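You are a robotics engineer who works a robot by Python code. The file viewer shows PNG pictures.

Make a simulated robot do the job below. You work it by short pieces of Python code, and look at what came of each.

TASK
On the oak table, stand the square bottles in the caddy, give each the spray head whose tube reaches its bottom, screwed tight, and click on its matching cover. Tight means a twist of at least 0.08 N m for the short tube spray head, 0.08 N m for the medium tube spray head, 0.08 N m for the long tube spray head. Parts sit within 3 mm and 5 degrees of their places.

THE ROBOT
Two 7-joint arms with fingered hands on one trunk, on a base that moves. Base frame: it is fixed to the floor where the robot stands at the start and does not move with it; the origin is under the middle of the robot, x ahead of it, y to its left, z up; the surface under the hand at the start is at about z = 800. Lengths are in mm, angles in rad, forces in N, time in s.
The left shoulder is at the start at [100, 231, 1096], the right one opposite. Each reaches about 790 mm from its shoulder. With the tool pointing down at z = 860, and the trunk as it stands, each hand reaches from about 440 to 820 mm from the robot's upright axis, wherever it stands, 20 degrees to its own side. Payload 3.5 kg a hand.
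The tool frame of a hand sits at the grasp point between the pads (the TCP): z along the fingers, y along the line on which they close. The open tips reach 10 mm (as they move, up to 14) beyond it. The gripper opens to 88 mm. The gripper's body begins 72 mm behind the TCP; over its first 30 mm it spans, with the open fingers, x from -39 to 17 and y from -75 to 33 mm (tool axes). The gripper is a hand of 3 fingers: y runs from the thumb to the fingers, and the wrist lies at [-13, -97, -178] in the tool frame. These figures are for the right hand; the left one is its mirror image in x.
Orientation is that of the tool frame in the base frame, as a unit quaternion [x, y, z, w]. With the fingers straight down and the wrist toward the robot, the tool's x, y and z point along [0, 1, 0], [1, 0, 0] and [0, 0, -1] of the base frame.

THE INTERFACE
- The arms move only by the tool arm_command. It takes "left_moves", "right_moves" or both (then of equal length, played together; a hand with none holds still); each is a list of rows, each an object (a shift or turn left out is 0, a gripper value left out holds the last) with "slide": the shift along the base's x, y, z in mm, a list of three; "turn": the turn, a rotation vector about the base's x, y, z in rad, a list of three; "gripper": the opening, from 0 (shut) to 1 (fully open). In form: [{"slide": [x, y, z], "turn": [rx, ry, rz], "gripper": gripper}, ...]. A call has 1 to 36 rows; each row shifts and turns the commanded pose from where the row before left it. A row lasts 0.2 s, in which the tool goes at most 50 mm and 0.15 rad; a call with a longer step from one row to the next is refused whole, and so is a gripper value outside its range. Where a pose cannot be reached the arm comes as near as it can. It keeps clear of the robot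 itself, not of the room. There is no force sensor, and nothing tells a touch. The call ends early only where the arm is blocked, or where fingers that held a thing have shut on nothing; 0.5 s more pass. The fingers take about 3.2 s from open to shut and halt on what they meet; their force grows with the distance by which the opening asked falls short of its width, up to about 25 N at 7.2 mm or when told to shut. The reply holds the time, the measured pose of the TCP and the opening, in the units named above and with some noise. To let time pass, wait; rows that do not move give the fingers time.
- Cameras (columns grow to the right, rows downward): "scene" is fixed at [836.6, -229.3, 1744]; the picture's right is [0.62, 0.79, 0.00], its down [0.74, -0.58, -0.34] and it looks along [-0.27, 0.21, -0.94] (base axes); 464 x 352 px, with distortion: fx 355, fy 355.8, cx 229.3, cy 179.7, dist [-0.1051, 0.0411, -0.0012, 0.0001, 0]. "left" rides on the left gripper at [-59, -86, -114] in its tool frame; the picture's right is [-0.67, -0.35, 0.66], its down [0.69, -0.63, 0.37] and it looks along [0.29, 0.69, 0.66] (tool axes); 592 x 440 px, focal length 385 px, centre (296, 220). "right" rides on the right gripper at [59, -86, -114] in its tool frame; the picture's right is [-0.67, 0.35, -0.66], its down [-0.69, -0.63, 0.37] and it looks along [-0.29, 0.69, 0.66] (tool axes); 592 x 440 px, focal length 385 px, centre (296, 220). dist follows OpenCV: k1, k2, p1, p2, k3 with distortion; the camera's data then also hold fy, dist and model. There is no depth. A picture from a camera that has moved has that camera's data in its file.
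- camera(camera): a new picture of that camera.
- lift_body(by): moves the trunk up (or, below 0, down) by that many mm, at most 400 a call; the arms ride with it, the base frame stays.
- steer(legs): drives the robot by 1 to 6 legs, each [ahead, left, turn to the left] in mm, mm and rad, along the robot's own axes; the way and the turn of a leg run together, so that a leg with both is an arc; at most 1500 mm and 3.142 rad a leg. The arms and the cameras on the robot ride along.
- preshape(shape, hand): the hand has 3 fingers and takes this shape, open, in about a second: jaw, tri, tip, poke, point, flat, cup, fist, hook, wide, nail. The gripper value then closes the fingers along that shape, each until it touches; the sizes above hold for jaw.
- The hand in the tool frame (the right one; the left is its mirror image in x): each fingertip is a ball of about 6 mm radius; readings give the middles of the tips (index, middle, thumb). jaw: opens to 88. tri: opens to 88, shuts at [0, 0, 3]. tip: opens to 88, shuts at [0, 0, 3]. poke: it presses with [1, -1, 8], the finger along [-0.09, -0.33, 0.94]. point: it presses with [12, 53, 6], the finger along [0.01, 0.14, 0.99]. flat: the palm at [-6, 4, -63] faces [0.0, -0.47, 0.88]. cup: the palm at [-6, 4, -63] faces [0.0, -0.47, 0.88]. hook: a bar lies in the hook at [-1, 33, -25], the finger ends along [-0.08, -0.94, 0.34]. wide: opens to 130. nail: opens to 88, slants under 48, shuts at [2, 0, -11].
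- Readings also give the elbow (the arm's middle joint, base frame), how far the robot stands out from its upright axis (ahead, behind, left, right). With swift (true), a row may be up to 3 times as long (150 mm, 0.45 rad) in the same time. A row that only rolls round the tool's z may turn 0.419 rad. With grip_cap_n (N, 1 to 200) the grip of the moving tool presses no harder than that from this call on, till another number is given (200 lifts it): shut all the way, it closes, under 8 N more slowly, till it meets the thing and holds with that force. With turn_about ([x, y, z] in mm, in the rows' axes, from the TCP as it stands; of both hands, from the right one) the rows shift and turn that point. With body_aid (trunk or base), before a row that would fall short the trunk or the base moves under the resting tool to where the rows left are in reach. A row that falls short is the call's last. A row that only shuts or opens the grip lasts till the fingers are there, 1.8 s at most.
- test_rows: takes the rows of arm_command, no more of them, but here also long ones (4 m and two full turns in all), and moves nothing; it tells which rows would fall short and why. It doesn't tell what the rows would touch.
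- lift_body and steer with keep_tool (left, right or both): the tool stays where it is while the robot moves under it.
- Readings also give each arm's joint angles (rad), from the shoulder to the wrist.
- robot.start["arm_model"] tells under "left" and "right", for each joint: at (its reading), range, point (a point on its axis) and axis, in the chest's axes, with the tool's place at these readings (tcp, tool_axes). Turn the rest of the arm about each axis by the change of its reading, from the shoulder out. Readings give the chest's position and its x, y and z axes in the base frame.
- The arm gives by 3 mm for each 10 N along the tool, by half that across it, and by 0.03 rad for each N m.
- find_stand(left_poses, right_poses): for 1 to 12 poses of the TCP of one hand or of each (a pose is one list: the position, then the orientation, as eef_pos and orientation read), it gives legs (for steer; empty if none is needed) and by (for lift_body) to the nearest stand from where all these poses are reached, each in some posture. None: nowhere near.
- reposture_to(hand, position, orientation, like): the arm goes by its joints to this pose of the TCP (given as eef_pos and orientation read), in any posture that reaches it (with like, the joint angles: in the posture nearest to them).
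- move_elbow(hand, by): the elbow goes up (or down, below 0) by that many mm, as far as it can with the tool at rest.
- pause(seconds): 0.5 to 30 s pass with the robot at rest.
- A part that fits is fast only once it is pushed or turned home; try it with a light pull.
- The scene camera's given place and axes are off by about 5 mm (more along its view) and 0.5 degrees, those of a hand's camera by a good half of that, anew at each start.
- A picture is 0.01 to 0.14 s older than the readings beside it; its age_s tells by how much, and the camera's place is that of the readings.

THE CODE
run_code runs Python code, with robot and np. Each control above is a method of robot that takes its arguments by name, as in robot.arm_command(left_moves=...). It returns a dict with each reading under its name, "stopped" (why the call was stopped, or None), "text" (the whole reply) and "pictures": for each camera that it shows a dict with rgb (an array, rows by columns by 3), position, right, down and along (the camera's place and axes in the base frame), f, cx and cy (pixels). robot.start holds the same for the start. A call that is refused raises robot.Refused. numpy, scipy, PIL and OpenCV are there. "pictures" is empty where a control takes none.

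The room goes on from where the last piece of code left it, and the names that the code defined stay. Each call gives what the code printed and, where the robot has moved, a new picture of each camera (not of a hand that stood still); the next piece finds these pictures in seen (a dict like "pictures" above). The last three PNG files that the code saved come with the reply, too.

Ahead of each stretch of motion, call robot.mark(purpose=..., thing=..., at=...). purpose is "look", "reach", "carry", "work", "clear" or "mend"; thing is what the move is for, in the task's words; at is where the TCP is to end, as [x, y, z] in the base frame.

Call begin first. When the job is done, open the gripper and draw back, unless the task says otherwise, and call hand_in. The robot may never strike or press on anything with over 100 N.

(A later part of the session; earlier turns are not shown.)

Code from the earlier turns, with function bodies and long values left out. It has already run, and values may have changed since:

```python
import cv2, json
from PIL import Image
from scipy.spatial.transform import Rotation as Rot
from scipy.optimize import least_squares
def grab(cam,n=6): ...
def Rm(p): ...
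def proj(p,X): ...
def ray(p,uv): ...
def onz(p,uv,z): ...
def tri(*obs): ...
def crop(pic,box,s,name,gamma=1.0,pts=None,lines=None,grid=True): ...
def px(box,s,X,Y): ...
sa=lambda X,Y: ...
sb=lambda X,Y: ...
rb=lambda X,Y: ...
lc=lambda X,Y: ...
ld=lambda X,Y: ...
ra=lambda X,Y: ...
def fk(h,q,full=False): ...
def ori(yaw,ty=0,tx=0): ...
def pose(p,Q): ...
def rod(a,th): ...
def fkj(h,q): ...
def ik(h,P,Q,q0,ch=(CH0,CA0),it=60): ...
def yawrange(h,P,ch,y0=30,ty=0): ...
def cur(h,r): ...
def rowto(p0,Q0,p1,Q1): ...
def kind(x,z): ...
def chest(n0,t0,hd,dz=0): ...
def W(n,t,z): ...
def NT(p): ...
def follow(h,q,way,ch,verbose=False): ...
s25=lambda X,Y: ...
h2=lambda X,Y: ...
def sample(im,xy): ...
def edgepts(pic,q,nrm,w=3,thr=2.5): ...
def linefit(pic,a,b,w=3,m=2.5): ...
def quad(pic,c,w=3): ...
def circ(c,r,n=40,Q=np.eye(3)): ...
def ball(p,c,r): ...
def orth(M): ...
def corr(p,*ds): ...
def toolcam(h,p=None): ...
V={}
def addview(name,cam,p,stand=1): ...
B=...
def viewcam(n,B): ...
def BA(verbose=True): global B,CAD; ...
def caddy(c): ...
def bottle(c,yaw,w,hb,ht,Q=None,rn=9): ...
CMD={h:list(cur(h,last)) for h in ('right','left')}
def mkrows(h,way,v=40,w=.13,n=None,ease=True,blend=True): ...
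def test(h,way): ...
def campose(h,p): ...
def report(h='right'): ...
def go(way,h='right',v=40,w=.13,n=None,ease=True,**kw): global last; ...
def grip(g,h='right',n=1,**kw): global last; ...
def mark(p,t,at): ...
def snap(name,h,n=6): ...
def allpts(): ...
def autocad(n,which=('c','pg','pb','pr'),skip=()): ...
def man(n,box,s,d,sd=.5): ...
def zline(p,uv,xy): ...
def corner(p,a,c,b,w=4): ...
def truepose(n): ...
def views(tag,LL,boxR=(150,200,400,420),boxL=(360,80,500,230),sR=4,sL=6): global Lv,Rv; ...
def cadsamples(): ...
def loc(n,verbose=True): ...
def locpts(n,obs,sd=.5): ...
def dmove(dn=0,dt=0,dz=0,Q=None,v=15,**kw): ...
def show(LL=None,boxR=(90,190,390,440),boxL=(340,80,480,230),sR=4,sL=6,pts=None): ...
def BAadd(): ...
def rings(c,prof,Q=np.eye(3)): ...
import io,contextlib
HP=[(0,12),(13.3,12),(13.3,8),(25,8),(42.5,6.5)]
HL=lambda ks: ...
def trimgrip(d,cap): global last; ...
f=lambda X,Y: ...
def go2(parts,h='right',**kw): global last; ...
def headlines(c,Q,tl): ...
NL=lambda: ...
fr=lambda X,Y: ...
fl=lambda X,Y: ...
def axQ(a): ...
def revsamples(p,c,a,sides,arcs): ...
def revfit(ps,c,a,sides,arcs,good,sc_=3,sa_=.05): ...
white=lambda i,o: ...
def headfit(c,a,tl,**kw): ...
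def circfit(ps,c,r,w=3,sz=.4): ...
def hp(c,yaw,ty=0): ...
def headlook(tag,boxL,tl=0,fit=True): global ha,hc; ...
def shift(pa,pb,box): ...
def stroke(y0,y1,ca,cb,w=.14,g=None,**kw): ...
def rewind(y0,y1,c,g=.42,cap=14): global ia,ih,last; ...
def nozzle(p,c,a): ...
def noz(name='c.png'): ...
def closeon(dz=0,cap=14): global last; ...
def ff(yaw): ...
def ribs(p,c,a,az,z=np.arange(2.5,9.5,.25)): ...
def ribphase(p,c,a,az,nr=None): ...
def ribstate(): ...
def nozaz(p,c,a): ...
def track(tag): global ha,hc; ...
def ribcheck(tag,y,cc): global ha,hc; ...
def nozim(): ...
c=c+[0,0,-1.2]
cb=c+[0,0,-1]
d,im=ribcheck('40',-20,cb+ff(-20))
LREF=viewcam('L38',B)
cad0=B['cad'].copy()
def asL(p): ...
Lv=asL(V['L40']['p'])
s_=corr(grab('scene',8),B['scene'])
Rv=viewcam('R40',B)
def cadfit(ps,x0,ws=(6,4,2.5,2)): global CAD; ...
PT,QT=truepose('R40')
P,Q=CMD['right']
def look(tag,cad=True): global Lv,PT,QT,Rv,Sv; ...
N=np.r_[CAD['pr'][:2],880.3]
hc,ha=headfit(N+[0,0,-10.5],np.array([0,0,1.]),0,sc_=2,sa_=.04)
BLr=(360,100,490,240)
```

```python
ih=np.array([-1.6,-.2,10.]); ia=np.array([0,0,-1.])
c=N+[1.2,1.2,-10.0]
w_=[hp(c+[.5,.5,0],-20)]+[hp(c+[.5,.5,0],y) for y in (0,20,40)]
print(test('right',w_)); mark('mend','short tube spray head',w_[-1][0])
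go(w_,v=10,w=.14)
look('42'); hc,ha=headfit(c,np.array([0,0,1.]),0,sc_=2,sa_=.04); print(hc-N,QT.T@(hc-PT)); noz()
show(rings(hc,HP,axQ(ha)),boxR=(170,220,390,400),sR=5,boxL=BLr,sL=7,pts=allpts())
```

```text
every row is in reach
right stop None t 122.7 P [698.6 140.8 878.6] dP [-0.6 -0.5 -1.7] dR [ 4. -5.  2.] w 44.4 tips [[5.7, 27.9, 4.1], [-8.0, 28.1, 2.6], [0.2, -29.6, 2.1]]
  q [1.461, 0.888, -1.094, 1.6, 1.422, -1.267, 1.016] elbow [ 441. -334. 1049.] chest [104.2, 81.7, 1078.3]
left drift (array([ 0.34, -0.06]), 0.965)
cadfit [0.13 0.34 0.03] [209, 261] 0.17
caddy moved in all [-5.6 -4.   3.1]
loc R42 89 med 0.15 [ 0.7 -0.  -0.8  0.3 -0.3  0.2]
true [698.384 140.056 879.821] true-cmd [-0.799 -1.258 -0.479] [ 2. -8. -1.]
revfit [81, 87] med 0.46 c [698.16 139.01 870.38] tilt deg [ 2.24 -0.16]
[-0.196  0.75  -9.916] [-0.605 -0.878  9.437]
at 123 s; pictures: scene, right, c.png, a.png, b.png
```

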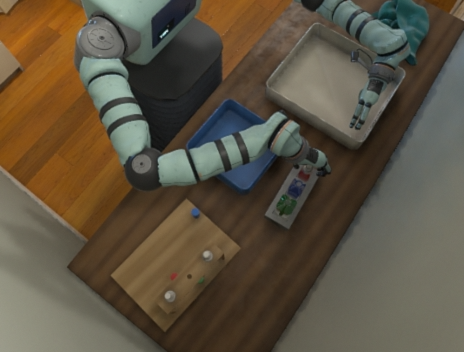

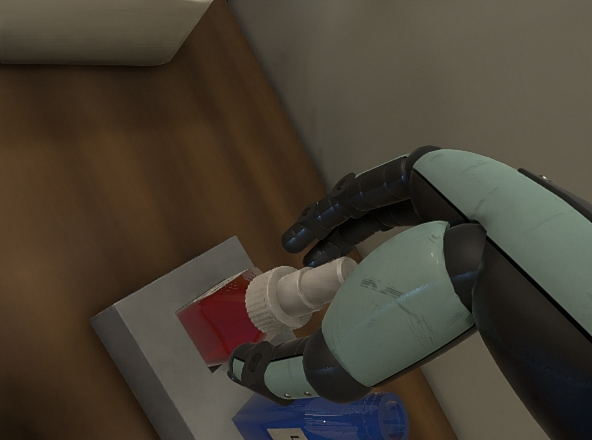

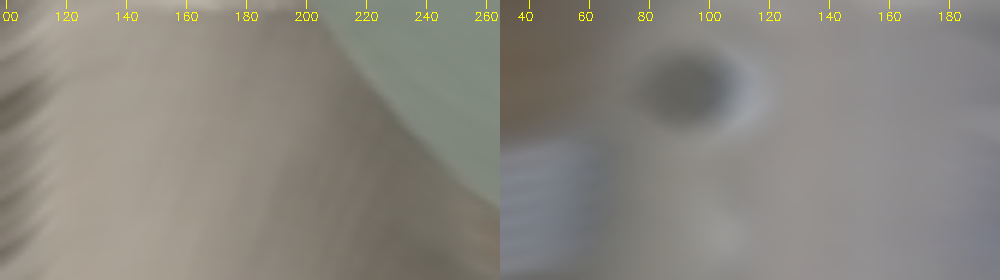

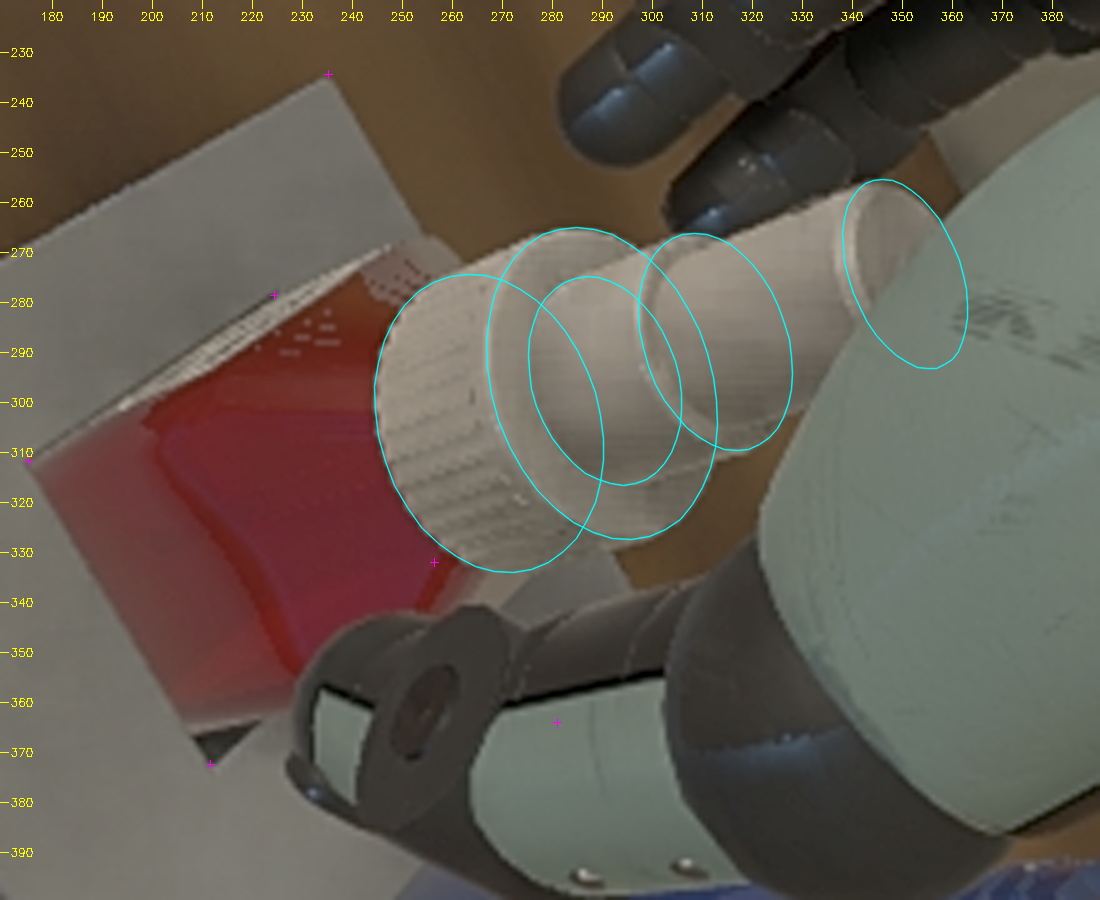

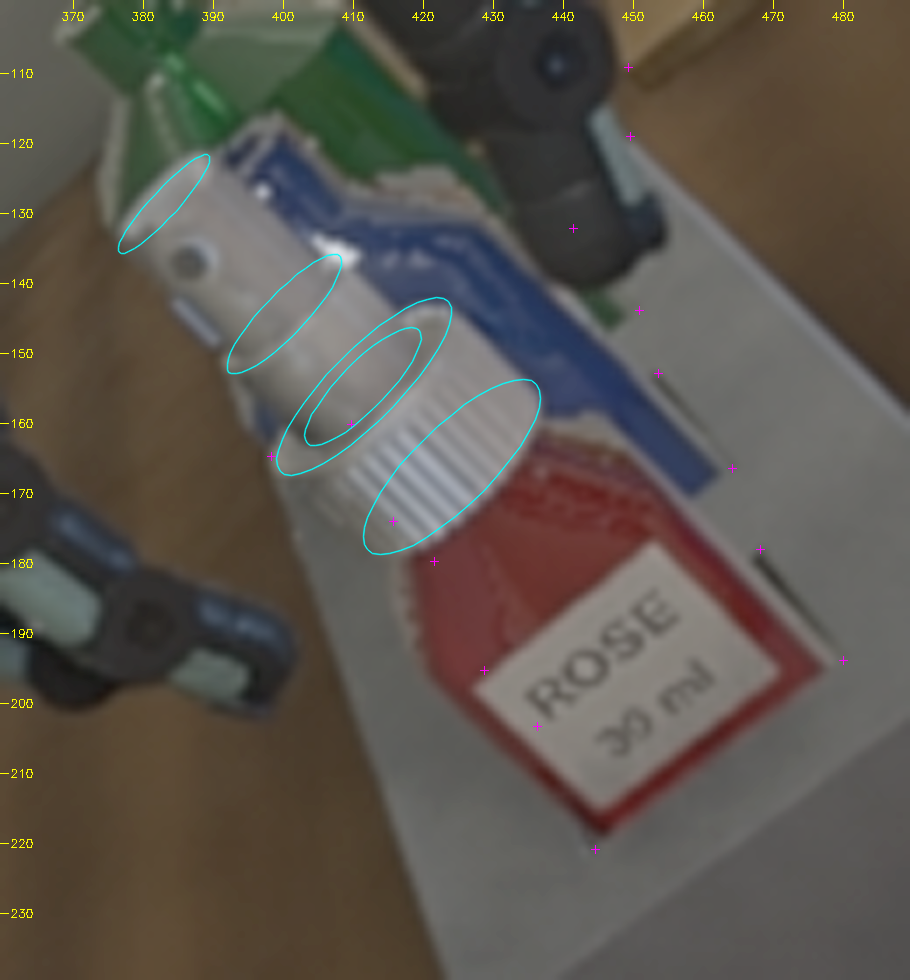

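```python
def labelyaw(p,a,b,z):
    l=linefit(p,a,b,3); d=onz(p,l[0],z)-onz(p,l[1],z); return (np.degrees(np.arctan2(d[1],d[0]))-B['cad'][2]+45)%90-45
def track(tag):
    global hc,ha,N
    with contextlib.redirect_stdout(io.StringIO()):
        look(tag); hc,ha=headfit(PT+QT@(ih+[0,0,-.7]),QT@ia,0,sc_=1,sa_=.03)
    N=np.r_[CAD[KEY][:2],N[2]]
    r=[nozaz(Rv,hc,ha),nozaz(Lv,hc,ha)]; print(tag,'nozzle',r,'head-neck',(hc-N).round(1),np.degrees(ha[:2]).round(1),'inhand',(QT.T@(hc-PT)).round(1),'true-cmd',(PT-CMD['right'][0]).round(1),'caddy',(B['cad']-cad0)[:3].round(1))
    b=max(r,key=lambda x:x[1]); return b[0] if b[1]>.72 else None
KEY='pr'
d=CMD['right'][1]@[.8,0,0]
last=robot.arm_command(right_moves=[{'slide':[float(x) for x in d]},{'gripper':0.}],grip_cap_n=200); CMD['right'][0]=CMD['right'][0]+d; report()
cc=c+[.5,.5,0]+d
track('43'); ims=[nozim()]
mark('work','short tube spray head',CMD['right'][0])
cb=np.r_[N[:2]+[.6,1.2],cc[2]-1.5]
stroke(40,27,cc,cb); track('44'); ims.append(nozim())
stroke(27,21,cb,cb); track('45'); ims.append(nozim())
Image.fromarray(np.vstack(ims)).save('c.png')
show(rings(hc,HP,axQ(ha)),boxR=(170,220,390,400),sR=5,boxL=BLr,sL=7,pts=allpts())
```

```text
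right stop None t 124.9 P [697.1 141.4 880. ] dP [-1.6 -0.5 -0.3] dR [-0. -1. -1.] w 13.4 tips [[7.9, 8.2, 2.8], [-9.0, 12.8, 3.5], [-0.5, -15.0, 1.8]]
  q [1.466, 0.885, -1.096, 1.595, 1.433, -1.276, 1.018] elbow [ 440. -331. 1051.] chest [104.0, 81.8, 1078.3]
43 nozzle [(180, 0.41), (83, 0.75)] head-neck [ 1.9  2.  -8.1] [ 1.8 -4.6] inhand [-2.   1.8  8.2] true-cmd [-1.  -1.   0.1] caddy [-5.6 -4.2  3. ]
right stop None t 126.2 P [697.1 143.7 877.8] dP [-1.4  2.5 -1. ] dR [ 5. -4.  3.] w 10.9 tips [[3.7, 0.7, -0.1], [-8.1, 10.3, 1.8], [2.2, -4.8, -0.6]]
  q [1.492, 0.86, -1.134, 1.627, 1.354, -1.405, 1.361] elbow [ 443. -323. 1053.] chest [103.7, 84.0, 1079.4]
44 nozzle [(157, 0.52), (100, 0.68)] head-neck [  2.7  10.8 -10.5] [-1.4 -0.1] inhand [-0.5 -0.6  7.8] true-cmd [-0.7  0.4 -1.2] caddy [ -7.2 -11.8   5.1]
right stop None t 127.3 P [697.7 141.8 878.6] dP [-1.   0.6 -0.2] dR [2. 0. 1.] w 0.0 tips [[5.6, 5.6, 3.7], [-8.4, 6.2, 2.6], [1.4, -1.0, 1.8]]
  q [1.513, 0.845, -1.154, 1.627, 1.349, -1.485, 1.51] elbow [ 448. -316. 1061.] chest [103.2, 84.1, 1079.8]
45 nozzle [(105, 0.38), (141, 0.65)] head-neck [ 6.1  9.4 -9.6] [ 3.  -1.6] inhand [-3.   1.6  9.9] true-cmd [-0.6  0.1  1.8] caddy [ -7.6 -12.2   5.1]
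at 127 s; pictures: scene, right, c.png, a.png, b.png
```

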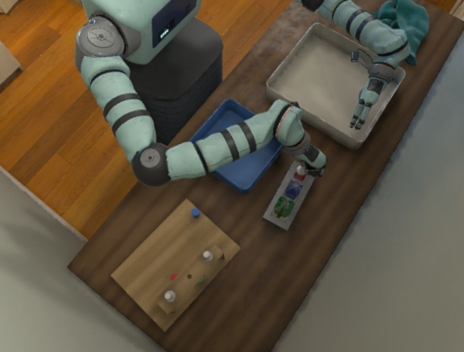

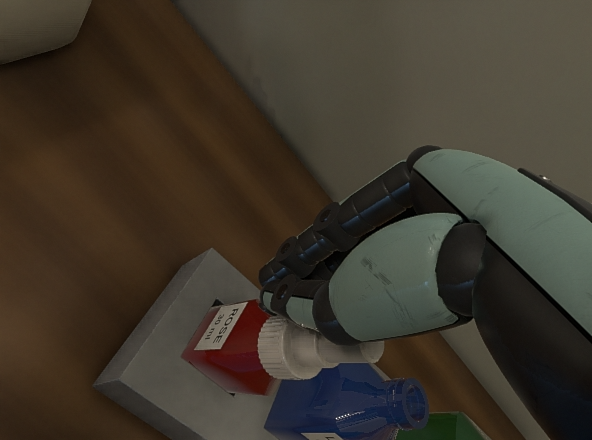

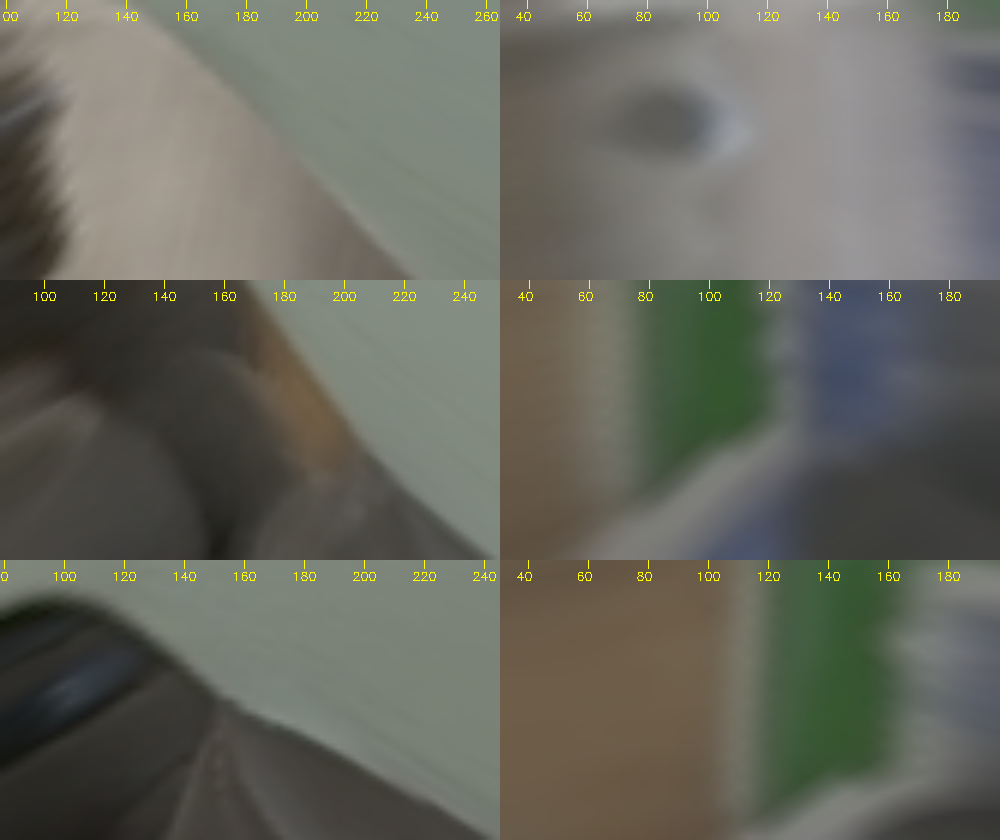

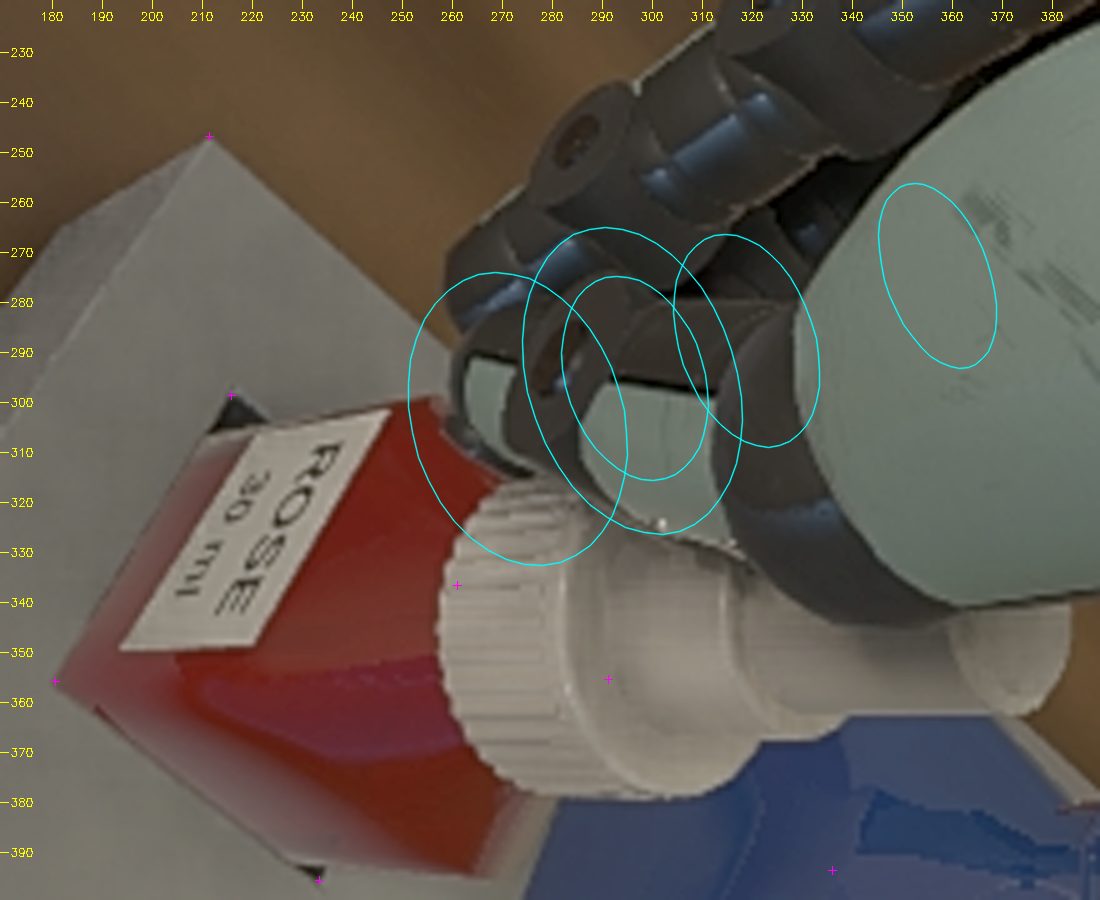

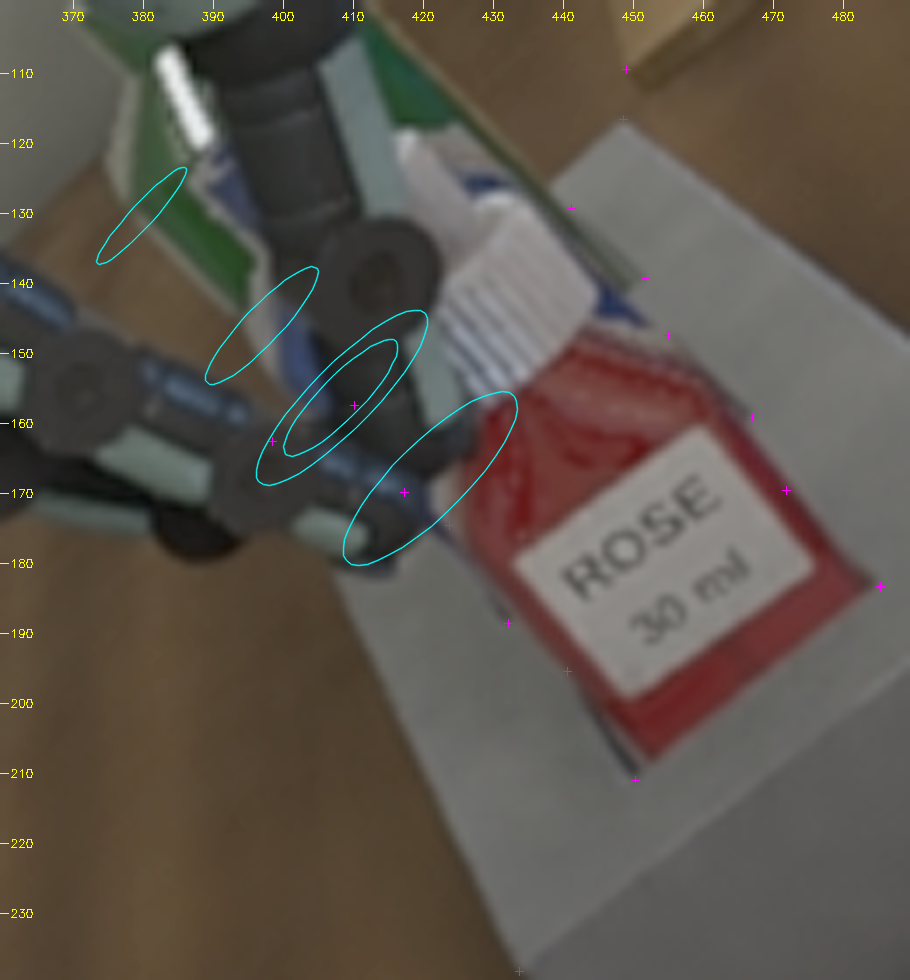

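```python
P,Q=CMD['right']
mark('mend','short tube spray head',P+Q@[12,-5,-1.5])
go([(P+Q@[8,0,-1],Q),(P+Q@[12,-5,-1.5],Q)],v=5,grip_cap_n=14)
grip(.5)
look('46'); N=np.r_[CAD['pr'][:2],880.3]; print(QT.T@(N-PT))
BLr=(365,95,495,235)
show(rings(N+[0,0,-10],HP),boxR=(170,220,420,420),sR=4,boxL=BLr,sL=7,pts=allpts())
ims=[cv2.resize(V['R'+t]['p']['rgb'][235:385,225:385],None,fx=3.5,fy=3.5,interpolation=cv2.INTER_CUBIC) for t in ('24','37_2','43','44')]
Image.fromarray((255*(np.vstack([np.hstack(ims[:2]),np.hstack(ims[2:])])/255)**.7).astype(np.uint8)).save('c.png')
```

```text
time: 128.2
left_eef_pos: [686.2, 305.1, 925.9]
left_orientation: [0.938, 0.232, 0.063, 0.251]
left_gripper_width: 26.6
left_shape: jaw
left_fingertips: [[-5.2, 18.1, 3.5], [8.5, 19.0, 2.8], [0.3, -20.0, 1.8]]
left_joint angles: [1.267, 0.593, -0.492, 1.051, 2.222, -1.325, -0.658]
left_elbow: [327.2, 482.8, 978.2]
right_eef_pos: [699.0, 141.3, 879.1]
right_orientation: [0.566, 0.824, -0.002, 0.001]
right_gripper_width: 0.0
right_shape: jaw
right_fingertips: [[7.7, 2.5, 3.8], [-8.1, 2.2, 2.2], [0.3, 1.7, 0.7]]
right_joint angles: [1.513, 0.845, -1.154, 1.625, 1.347, -1.484, 1.51]
right_elbow: [518.8, -178.8, 1061.0]
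right joints allow a turn about the tool's z of: [1.745, -1.92]
trunk travel left (down, up): [-161.0, 294.0]
robot x, y, heading: [60.0, 68.4, 0.276]
stands out: [695.0, 253.0, 402.0, 428.0]
chest position: [103.7, 84.0, 1079.7]
chest axes: [[0.9373, 0.2615, -0.2305], [-0.2688, 0.9632, -0.0006], [0.2219, 0.0625, 0.9731]]
stopped in row 1 (right hand): the held thing left the tool; the commanded pose is now the measured one
right stop stopped in row 1 (right hand): the held thing left the tool; the commanded pose is now the measured one t 128.2 P [699.  141.3 879.1] dP [ 9.3 -9.3 -1.2] dR [-0. -0.  1.] w 0.0 tips [[7.7, 2.5, 3.8], [-8.1, 2.2, 2.2], [0.3, 1.7, 0.7]]
  q [1.513, 0.845, -1.154, 1.625, 1.347, -1.484, 1.51] elbow [ 448. -316. 1061.] chest [103.7, 84.0, 1079.7]
Traceback (most recent call last):
  File "code67", line 4, in <module>
    go([(P+Q@[8,0,-1],Q),(P+Q@[12,-5,-1.5],Q)],v=5,grip_cap_n=14)
    ~~^^^^^^^^^^^^^^^^^^^^^^^^^^^^^^^^^^^^^^^^^^^^^^^^^^^^^^^^^^^
  File "code20", line 17, in go
    if last['stopped']: CMD[h]=list(cur(h,last)); raise RuntimeError('stopped')
                                                  ^^^^^^^^^^^^^^^^^^^^^^^^^^^^^
RuntimeError: stopped
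at 128 s; pictures: scene
```

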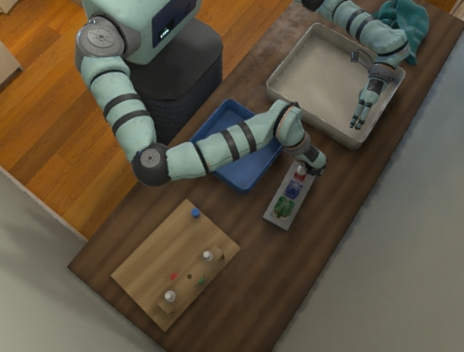

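```python
P,Q=CMD['right']
go([(P+Q@[8,0,-1],Q),(P+Q@[12,-5,-1.5],Q)],v=5)
grip(.5)
look('46'); N=np.r_[CAD['pr'][:2],880.3]; print(QT.T@(N-PT))
BLr=(365,95,495,235)
show(rings(N+[0,0,-10],HP),boxR=(170,220,420,420),sR=4,boxL=BLr,sL=7,pts=allpts())
ims=[cv2.resize(V['R'+t]['p']['rgb'][235:385,225:385],None,fx=3.5,fy=3.5,interpolation=cv2.INTER_CUBIC) for t in ('24','37_2','43','44')]
Image.fromarray((255*(np.vstack([np.hstack(ims[:2]),np.hstack(ims[2:])])/255)**.7).astype(np.uint8)).save('c.png')
```

```text
right stop None t 129.7 P [689.7 150.9 880.3] dP [-0.3  0.2 -0.3] dR [3. 1. 3.] w 0.0 tips [[4.9, -1.1, 2.4], [-9.7, 2.7, 2.4], [-1.9, 2.0, 0.2]]
  q [1.522, 0.827, -1.161, 1.644, 1.351, -1.511, 1.552] elbow [ 452. -309. 1058.] chest [103.6, 81.5, 1078.6]
right stop None t 131.2 P [689.8 150.8 880.3] dP [-0.2  0.1 -0.3] dR [3. 1. 3.] w 43.8 tips [[5.5, 27.6, 4.3], [-10.4, 27.4, 2.7], [0.1, -28.3, 3.0]]
  q [1.522, 0.827, -1.161, 1.644, 1.351, -1.511, 1.552] elbow [ 452. -309. 1058.] chest [103.6, 81.5, 1078.6]
left drift (array([0.17, 0.12]), 0.978)
cadfit [0.05 0.25 0.13] [205, 291] 0.16
caddy moved in all [ -7.6 -11.9   5.2]
loc R46 74 med 0.11 [ 0.4 -0.2 -0.8 -0.2 -0.2  0.2]
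true [688.59  149.95  881.647] true-cmd [-1.438 -0.763  1.084] [ 2.  1. -0.]
[-20.831  -1.822   1.395]
at 131 s; pictures: scene, right, a.png, b.png, c.png
```

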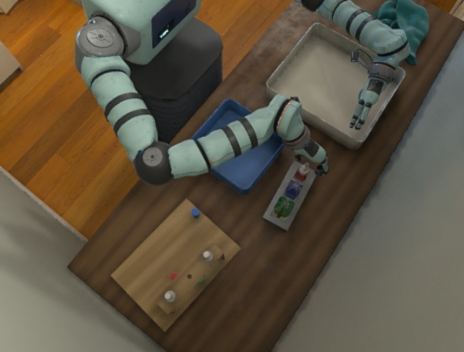

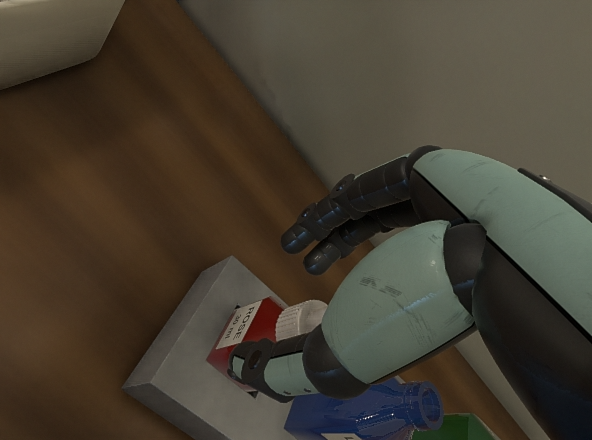

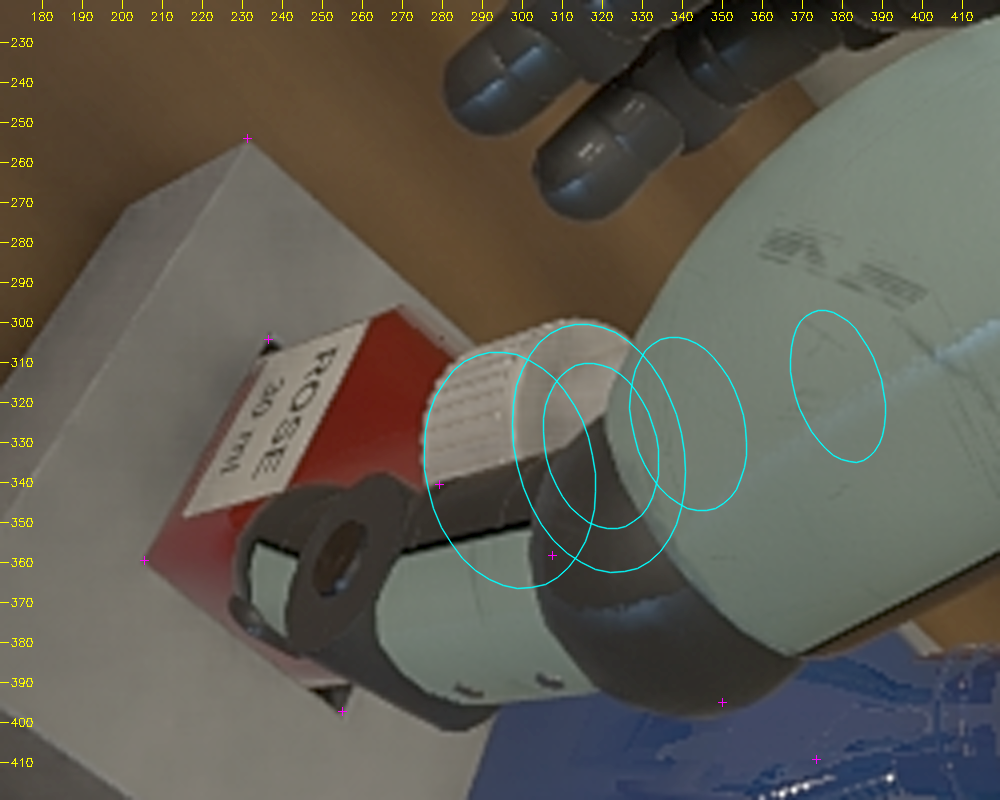

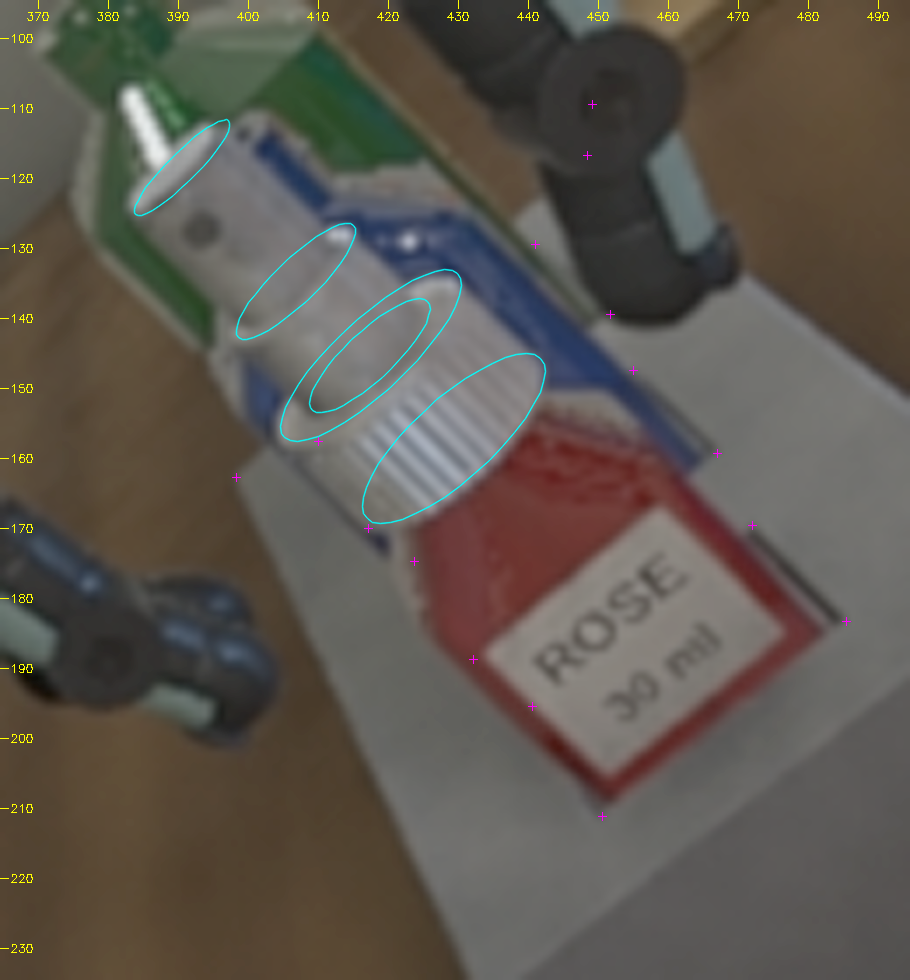

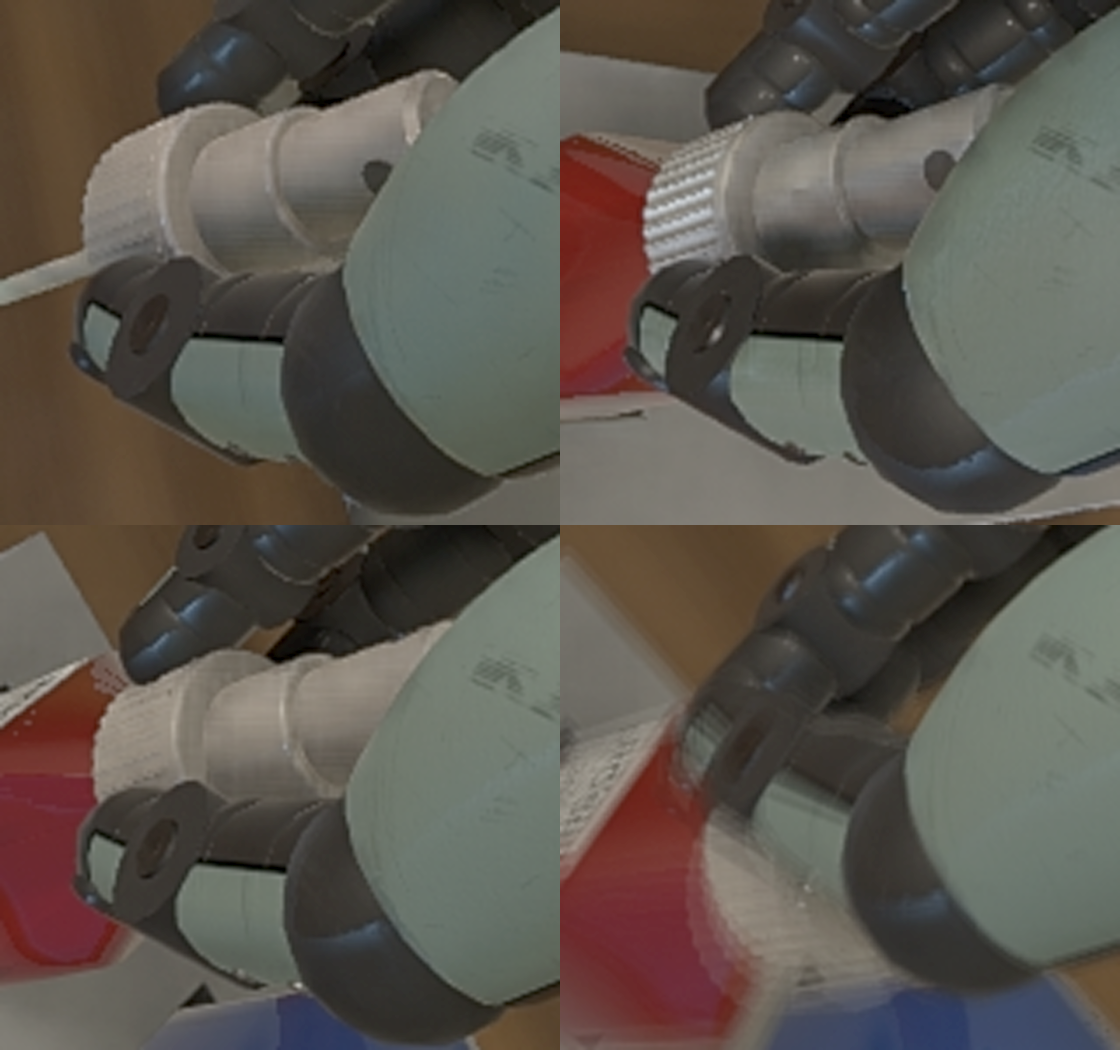

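```python
ih=np.array([-.8,-.3,10.]); ia=np.array([0,0,-1.])
c=N+[.3,.5,-10.2]; eo=np.array([1.,.6,-.4])
go([hp(c+eo,24),hp(c+eo,45)],v=10,w=.12)
look('47'); hc,ha=headfit(c,np.array([0,0,1.]),0,sc_=1.5,sa_=.01); print(hc-N,QT.T@(hc-PT),nozaz(Lv,hc,ha)); noz()
def label(p,c,yaw,w,lw,z0,z1):
    Z=rod([0,0,1],np.radians(yaw)); return np.array([[w/2,-lw/2,z0],[w/2,lw/2,z0],[w/2,lw/2,z1],[w/2,-lw/2,z1]])@Z.T+np.r_[c[:2],0]
print('label yaw',[labelyaw(Lv,px(BLr,7,*a),px(BLr,7,*b),z) for a,b,z in (((484,655),(661,506),853),((613,778),(788,630),836))])
show(rings(hc,HP,axQ(ha)),boxR=(170,220,390,400),sR=5,boxL=BLr,sL=7,pts=allpts())
```

```text
right stop None t 132.9 P [695.8 129.1 879.3] dP [ 0.5 -2.6 -0.4] dR [-0. -6. -3.] w 43.7 tips [[5.5, 27.6, 4.3], [-10.4, 27.4, 2.7], [-0.6, -28.1, 2.5]]
  q [1.433, 0.922, -1.065, 1.614, 1.475, -1.236, 0.881] elbow [ 434. -342. 1048.] chest [103.7, 81.3, 1078.6]
left drift (array([ 0.43, -0.2 ]), 0.965)
cadfit [ 0.06  0.22 -0.11] [217, 257] 0.19
caddy moved in all [ -7.5 -11.7   5.1]
loc R47 93 med 0.18 [ 1.4  0.4 -1.4  1.  -1.  -0.3]
true [695.367 130.476 880.753] true-cmd [ 0.062 -1.249  1.053] [ 0. -5. -4.]
revfit [76, 80] med 0.2 c [694.73 130.66 869.75] tilt deg [ 0.43 -0.27]
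[  0.375   0.808 -10.55 ] [ 0.631 -0.323 10.999] (89, 0.82)
label yaw [np.float64(0.19952149289956367), np.float64(0.246297728793607)]
at 133 s; pictures: scene, right, c.png, a.png, b.png
```

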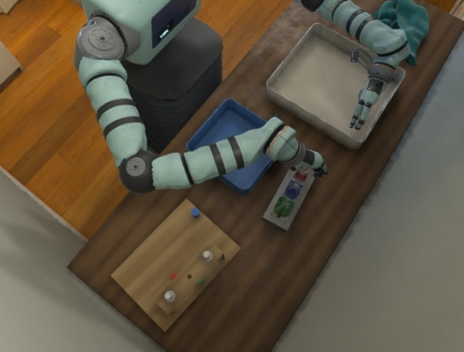

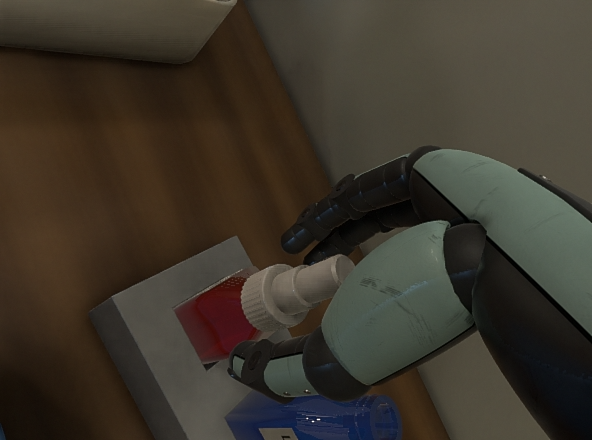

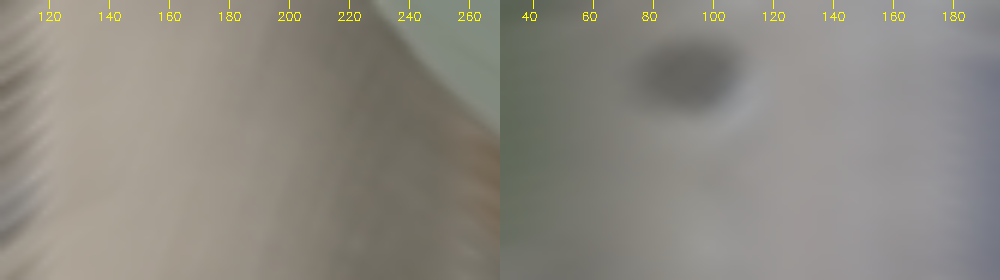

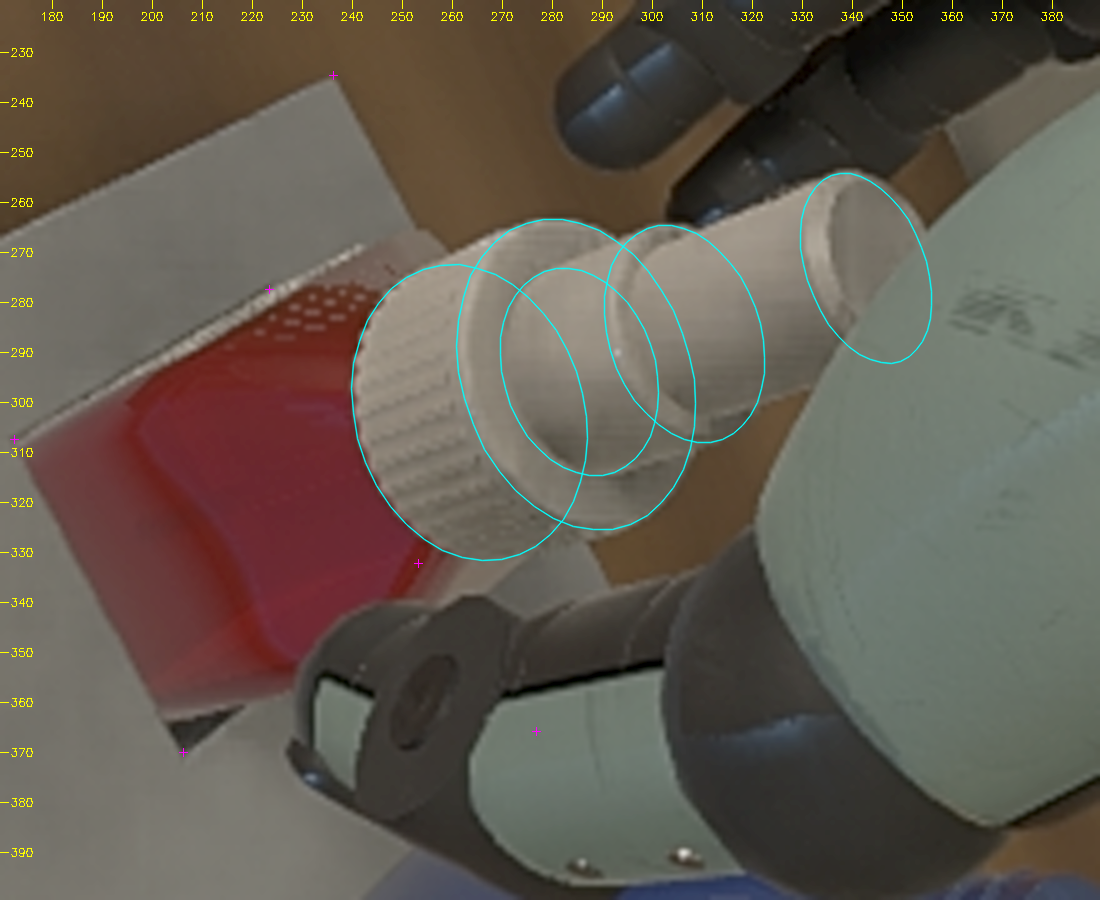

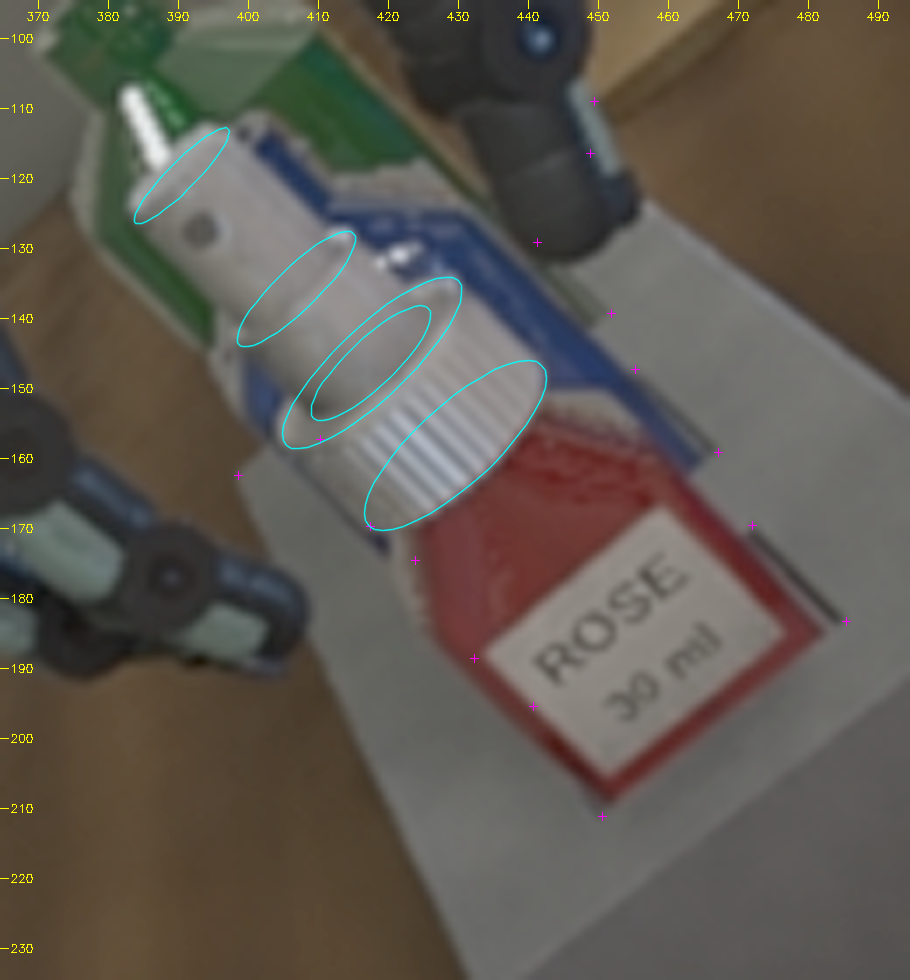

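```python
def quick(): return {c:robot.camera(camera=c)['pictures'][c] for c in ('right','left')}
def turnrows(y0,y1,ca,cb,n):
    rows=[]
    for s in np.linspace(0,1,n+1)[1:]:
        P,Q=hp(ca+(cb-ca)*s,y0+(y1-y0)*s); rows.append(rowto(*CMD['right'],P,Q)); CMD['right']=[P,Q]
    return rows
def run(rows,**kw):
    global last
    last=robot.arm_command(right_moves=rows,**kw); report()
    if last['stopped']: CMD['right']=list(cur('right',last)); raise RuntimeError(last['stopped'])
cc=c+eo+CMD['right'][1]@[.8,0,.8]
run(turnrows(45,45,cc,cc,1)+[{'gripper':.15}],grip_cap_n=15); qa=quick()
cb=cc+[0,0,-1.2]
run(turnrows(45,19,cc,cb,4)); qb=quick()
run(turnrows(19,31,cb,cb,2)+[{'gripper':.45}])
look('48'); N=np.r_[CAD['pr'][:2],880.3]; hc,ha=headfit(N+[0,0,-10.2],np.array([0,0,1.]),0,sc_=1.5,sa_=.01); print(hc-N,QT.T@(hc-PT),nozaz(Lv,hc,ha))
print('label yaw',[labelyaw(Lv,px(BLr,7,*a),px(BLr,7,*b),z) for a,b,z in (((484,655),(661,506),853),((613,778),(788,630),836))])
def montage(ps,box,s,name):
    x0,y0,x1,y1=box; Image.fromarray((255*(np.hstack([cv2.resize(p['rgb'][y0:y1,x0:x1],None,fx=s,fy=s,interpolation=cv2.INTER_CUBIC) for p in ps])/255)**.7).astype(np.uint8)).save(name)
montage([qa['right'],qb['right']],(225,235,375,385),4,'a.png')
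montage([V['L47']['p'],qa['left'],qb['left'],Lv],(375,100,490,215),3,'b.png'); noz()
```

```text
right stop None t 134.5 P [695.3 131.9 879.4] dP [ 0.6 -0.4  0.5] dR [ 1. -4. -5.] w 17.9 tips [[4.1, 14.7, 3.2], [-10.6, 12.6, 2.9], [-0.4, -14.7, 2.0]]
  q [1.431, 0.922, -1.066, 1.616, 1.473, -1.234, 0.883] elbow [ 434. -342. 1048.] chest [103.6, 81.3, 1078.6]
right stop None t 135.6 P [695.9 131.3 878.5] dP [ 0.8 -1.1  0.8] dR [5. 1. 2.] w 17.0 tips [[5.6, 12.4, 2.1], [-9.0, 12.8, 2.7], [-3.0, -16.1, 2.4]]
  q [1.496, 0.869, -1.147, 1.662, 1.342, -1.508, 1.555] elbow [ 443. -323. 1059.] chest [103.2, 81.8, 1079.3]
right stop None t 137.5 P [694.8 130.5 876.8] dP [-0.1 -1.9 -0.9] dR [ 1. -2. -1.] w 39.0 tips [[5.2, 25.1, 2.7], [-9.5, 25.2, 3.1], [-1.3, -27.3, 2.0]]
  q [1.463, 0.901, -1.107, 1.656, 1.372, -1.368, 1.258] elbow [ 438. -338. 1055.] chest [103.9, 82.5, 1079.6]
left drift (array([ 0.3 , -0.04]), 0.966)
cadfit [-0.03 -0.16 -0.02] [220, 259] 0.16
caddy moved in all [ -7.5 -11.9   5.1]
loc R48 85 med 0.16 [ 1.7  0.4 -0.4  0.4 -1.1  0.7]
true [695.616 128.643 879.495] true-cmd [ 0.679 -3.707  1.796] [ 1. -3.  1.]
revfit [35, 82] med 0.24 c [693.8  130.86 870.26] tilt deg [ 0.12 -0.33]
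[ -0.709   0.904 -10.043] [ 2.872 -0.41   9.226] (91, 0.83)
label yaw [np.float64(0.48572125437166846), np.float64(0.18417963565364914)]
at 138 s; pictures: scene, right, a.png, b.png, c.png
```

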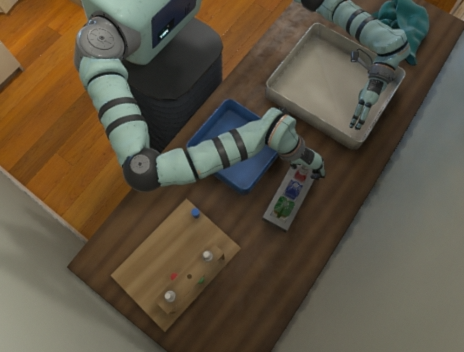

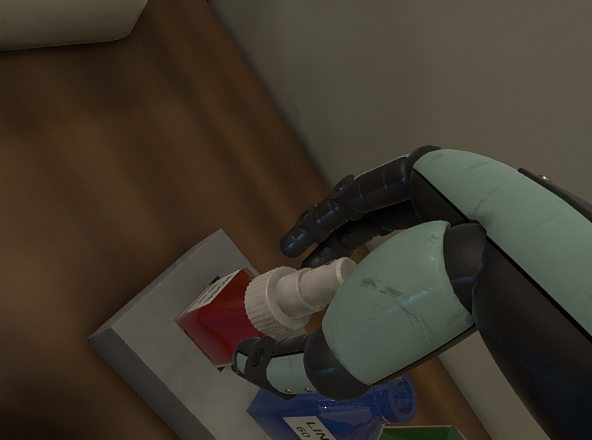

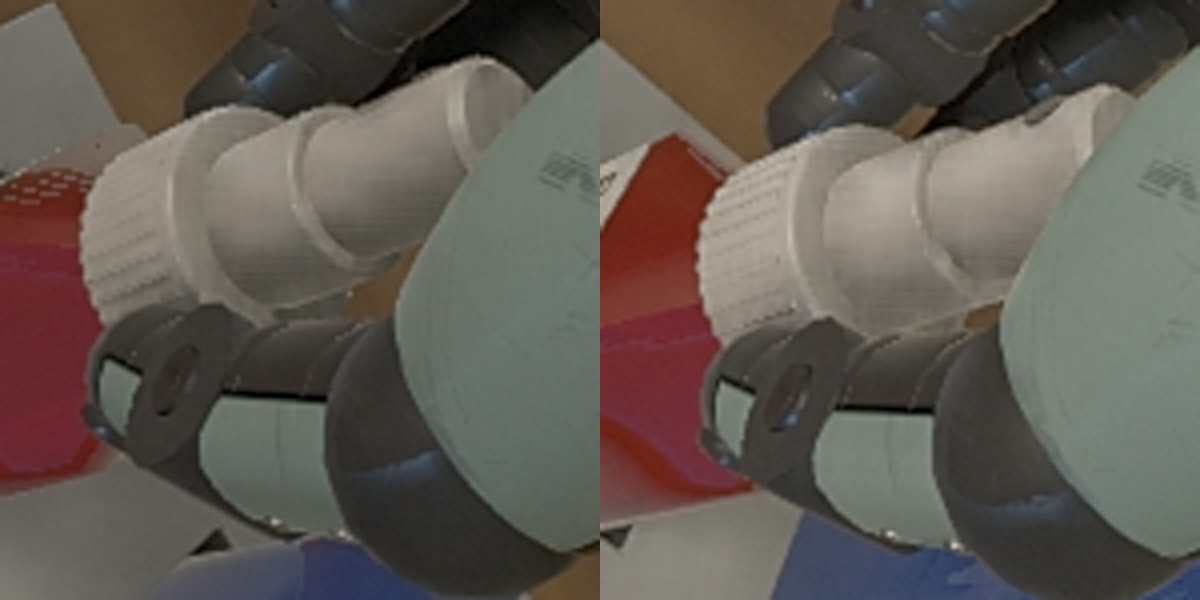

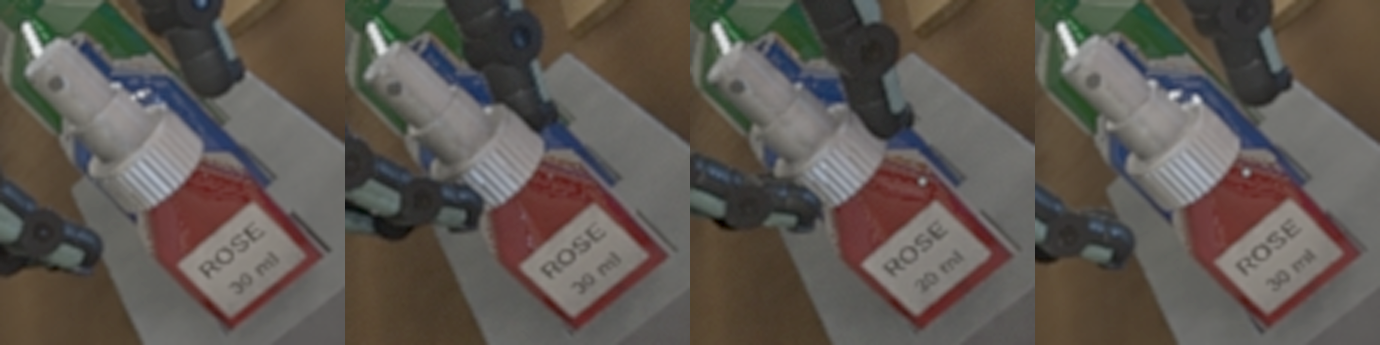

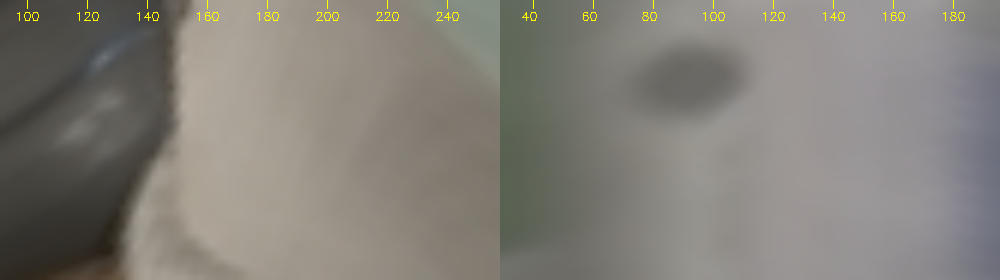

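```python
P,Q=CMD['right']
Qg=ori(30); Pg=np.r_[B['h1'][:2],918.3]-Qg@[-1.2,0,0]
w_=[(P+[0,0,55],Q,.46),((700,60,975),Qg,.46),((718,-150,990),Qg,.46),(Pg+[0,0,55],Qg,.46)]
t=test('right',w_+[(Pg,Qg)]); print(t); assert 'every' in t
mark('reach','medium tube spray head',Pg)
go(w_,v=42)
Rv=snap('R50','right'); print(campose('right',V['R50']['p'])[0]-CMD['right'][0])
crop(Rv,(0,140,400,440),3,'a.png',.8,lines=HL(['h1','h3']),pts=allpts())
```

```text
every row is in reach
right stop None t 141.0 P [ 718.5 -198.6  971.9] dP [-1.1  0.7 -1.4] dR [ 2. -1. -3.] w 40.6 tips [[4.7, 26.3, 2.6], [-11.2, 26.9, 3.5], [-0.5, -25.5, 2.1]]
  q [1.122, 1.719, -0.805, 1.651, 2.049, -1.115, 0.339] elbow [ 254. -475. 1137.] chest [103.1, 80.8, 1078.9]
[-1.289  0.603 -2.119]
at 141 s; pictures: scene, right, a.png
```

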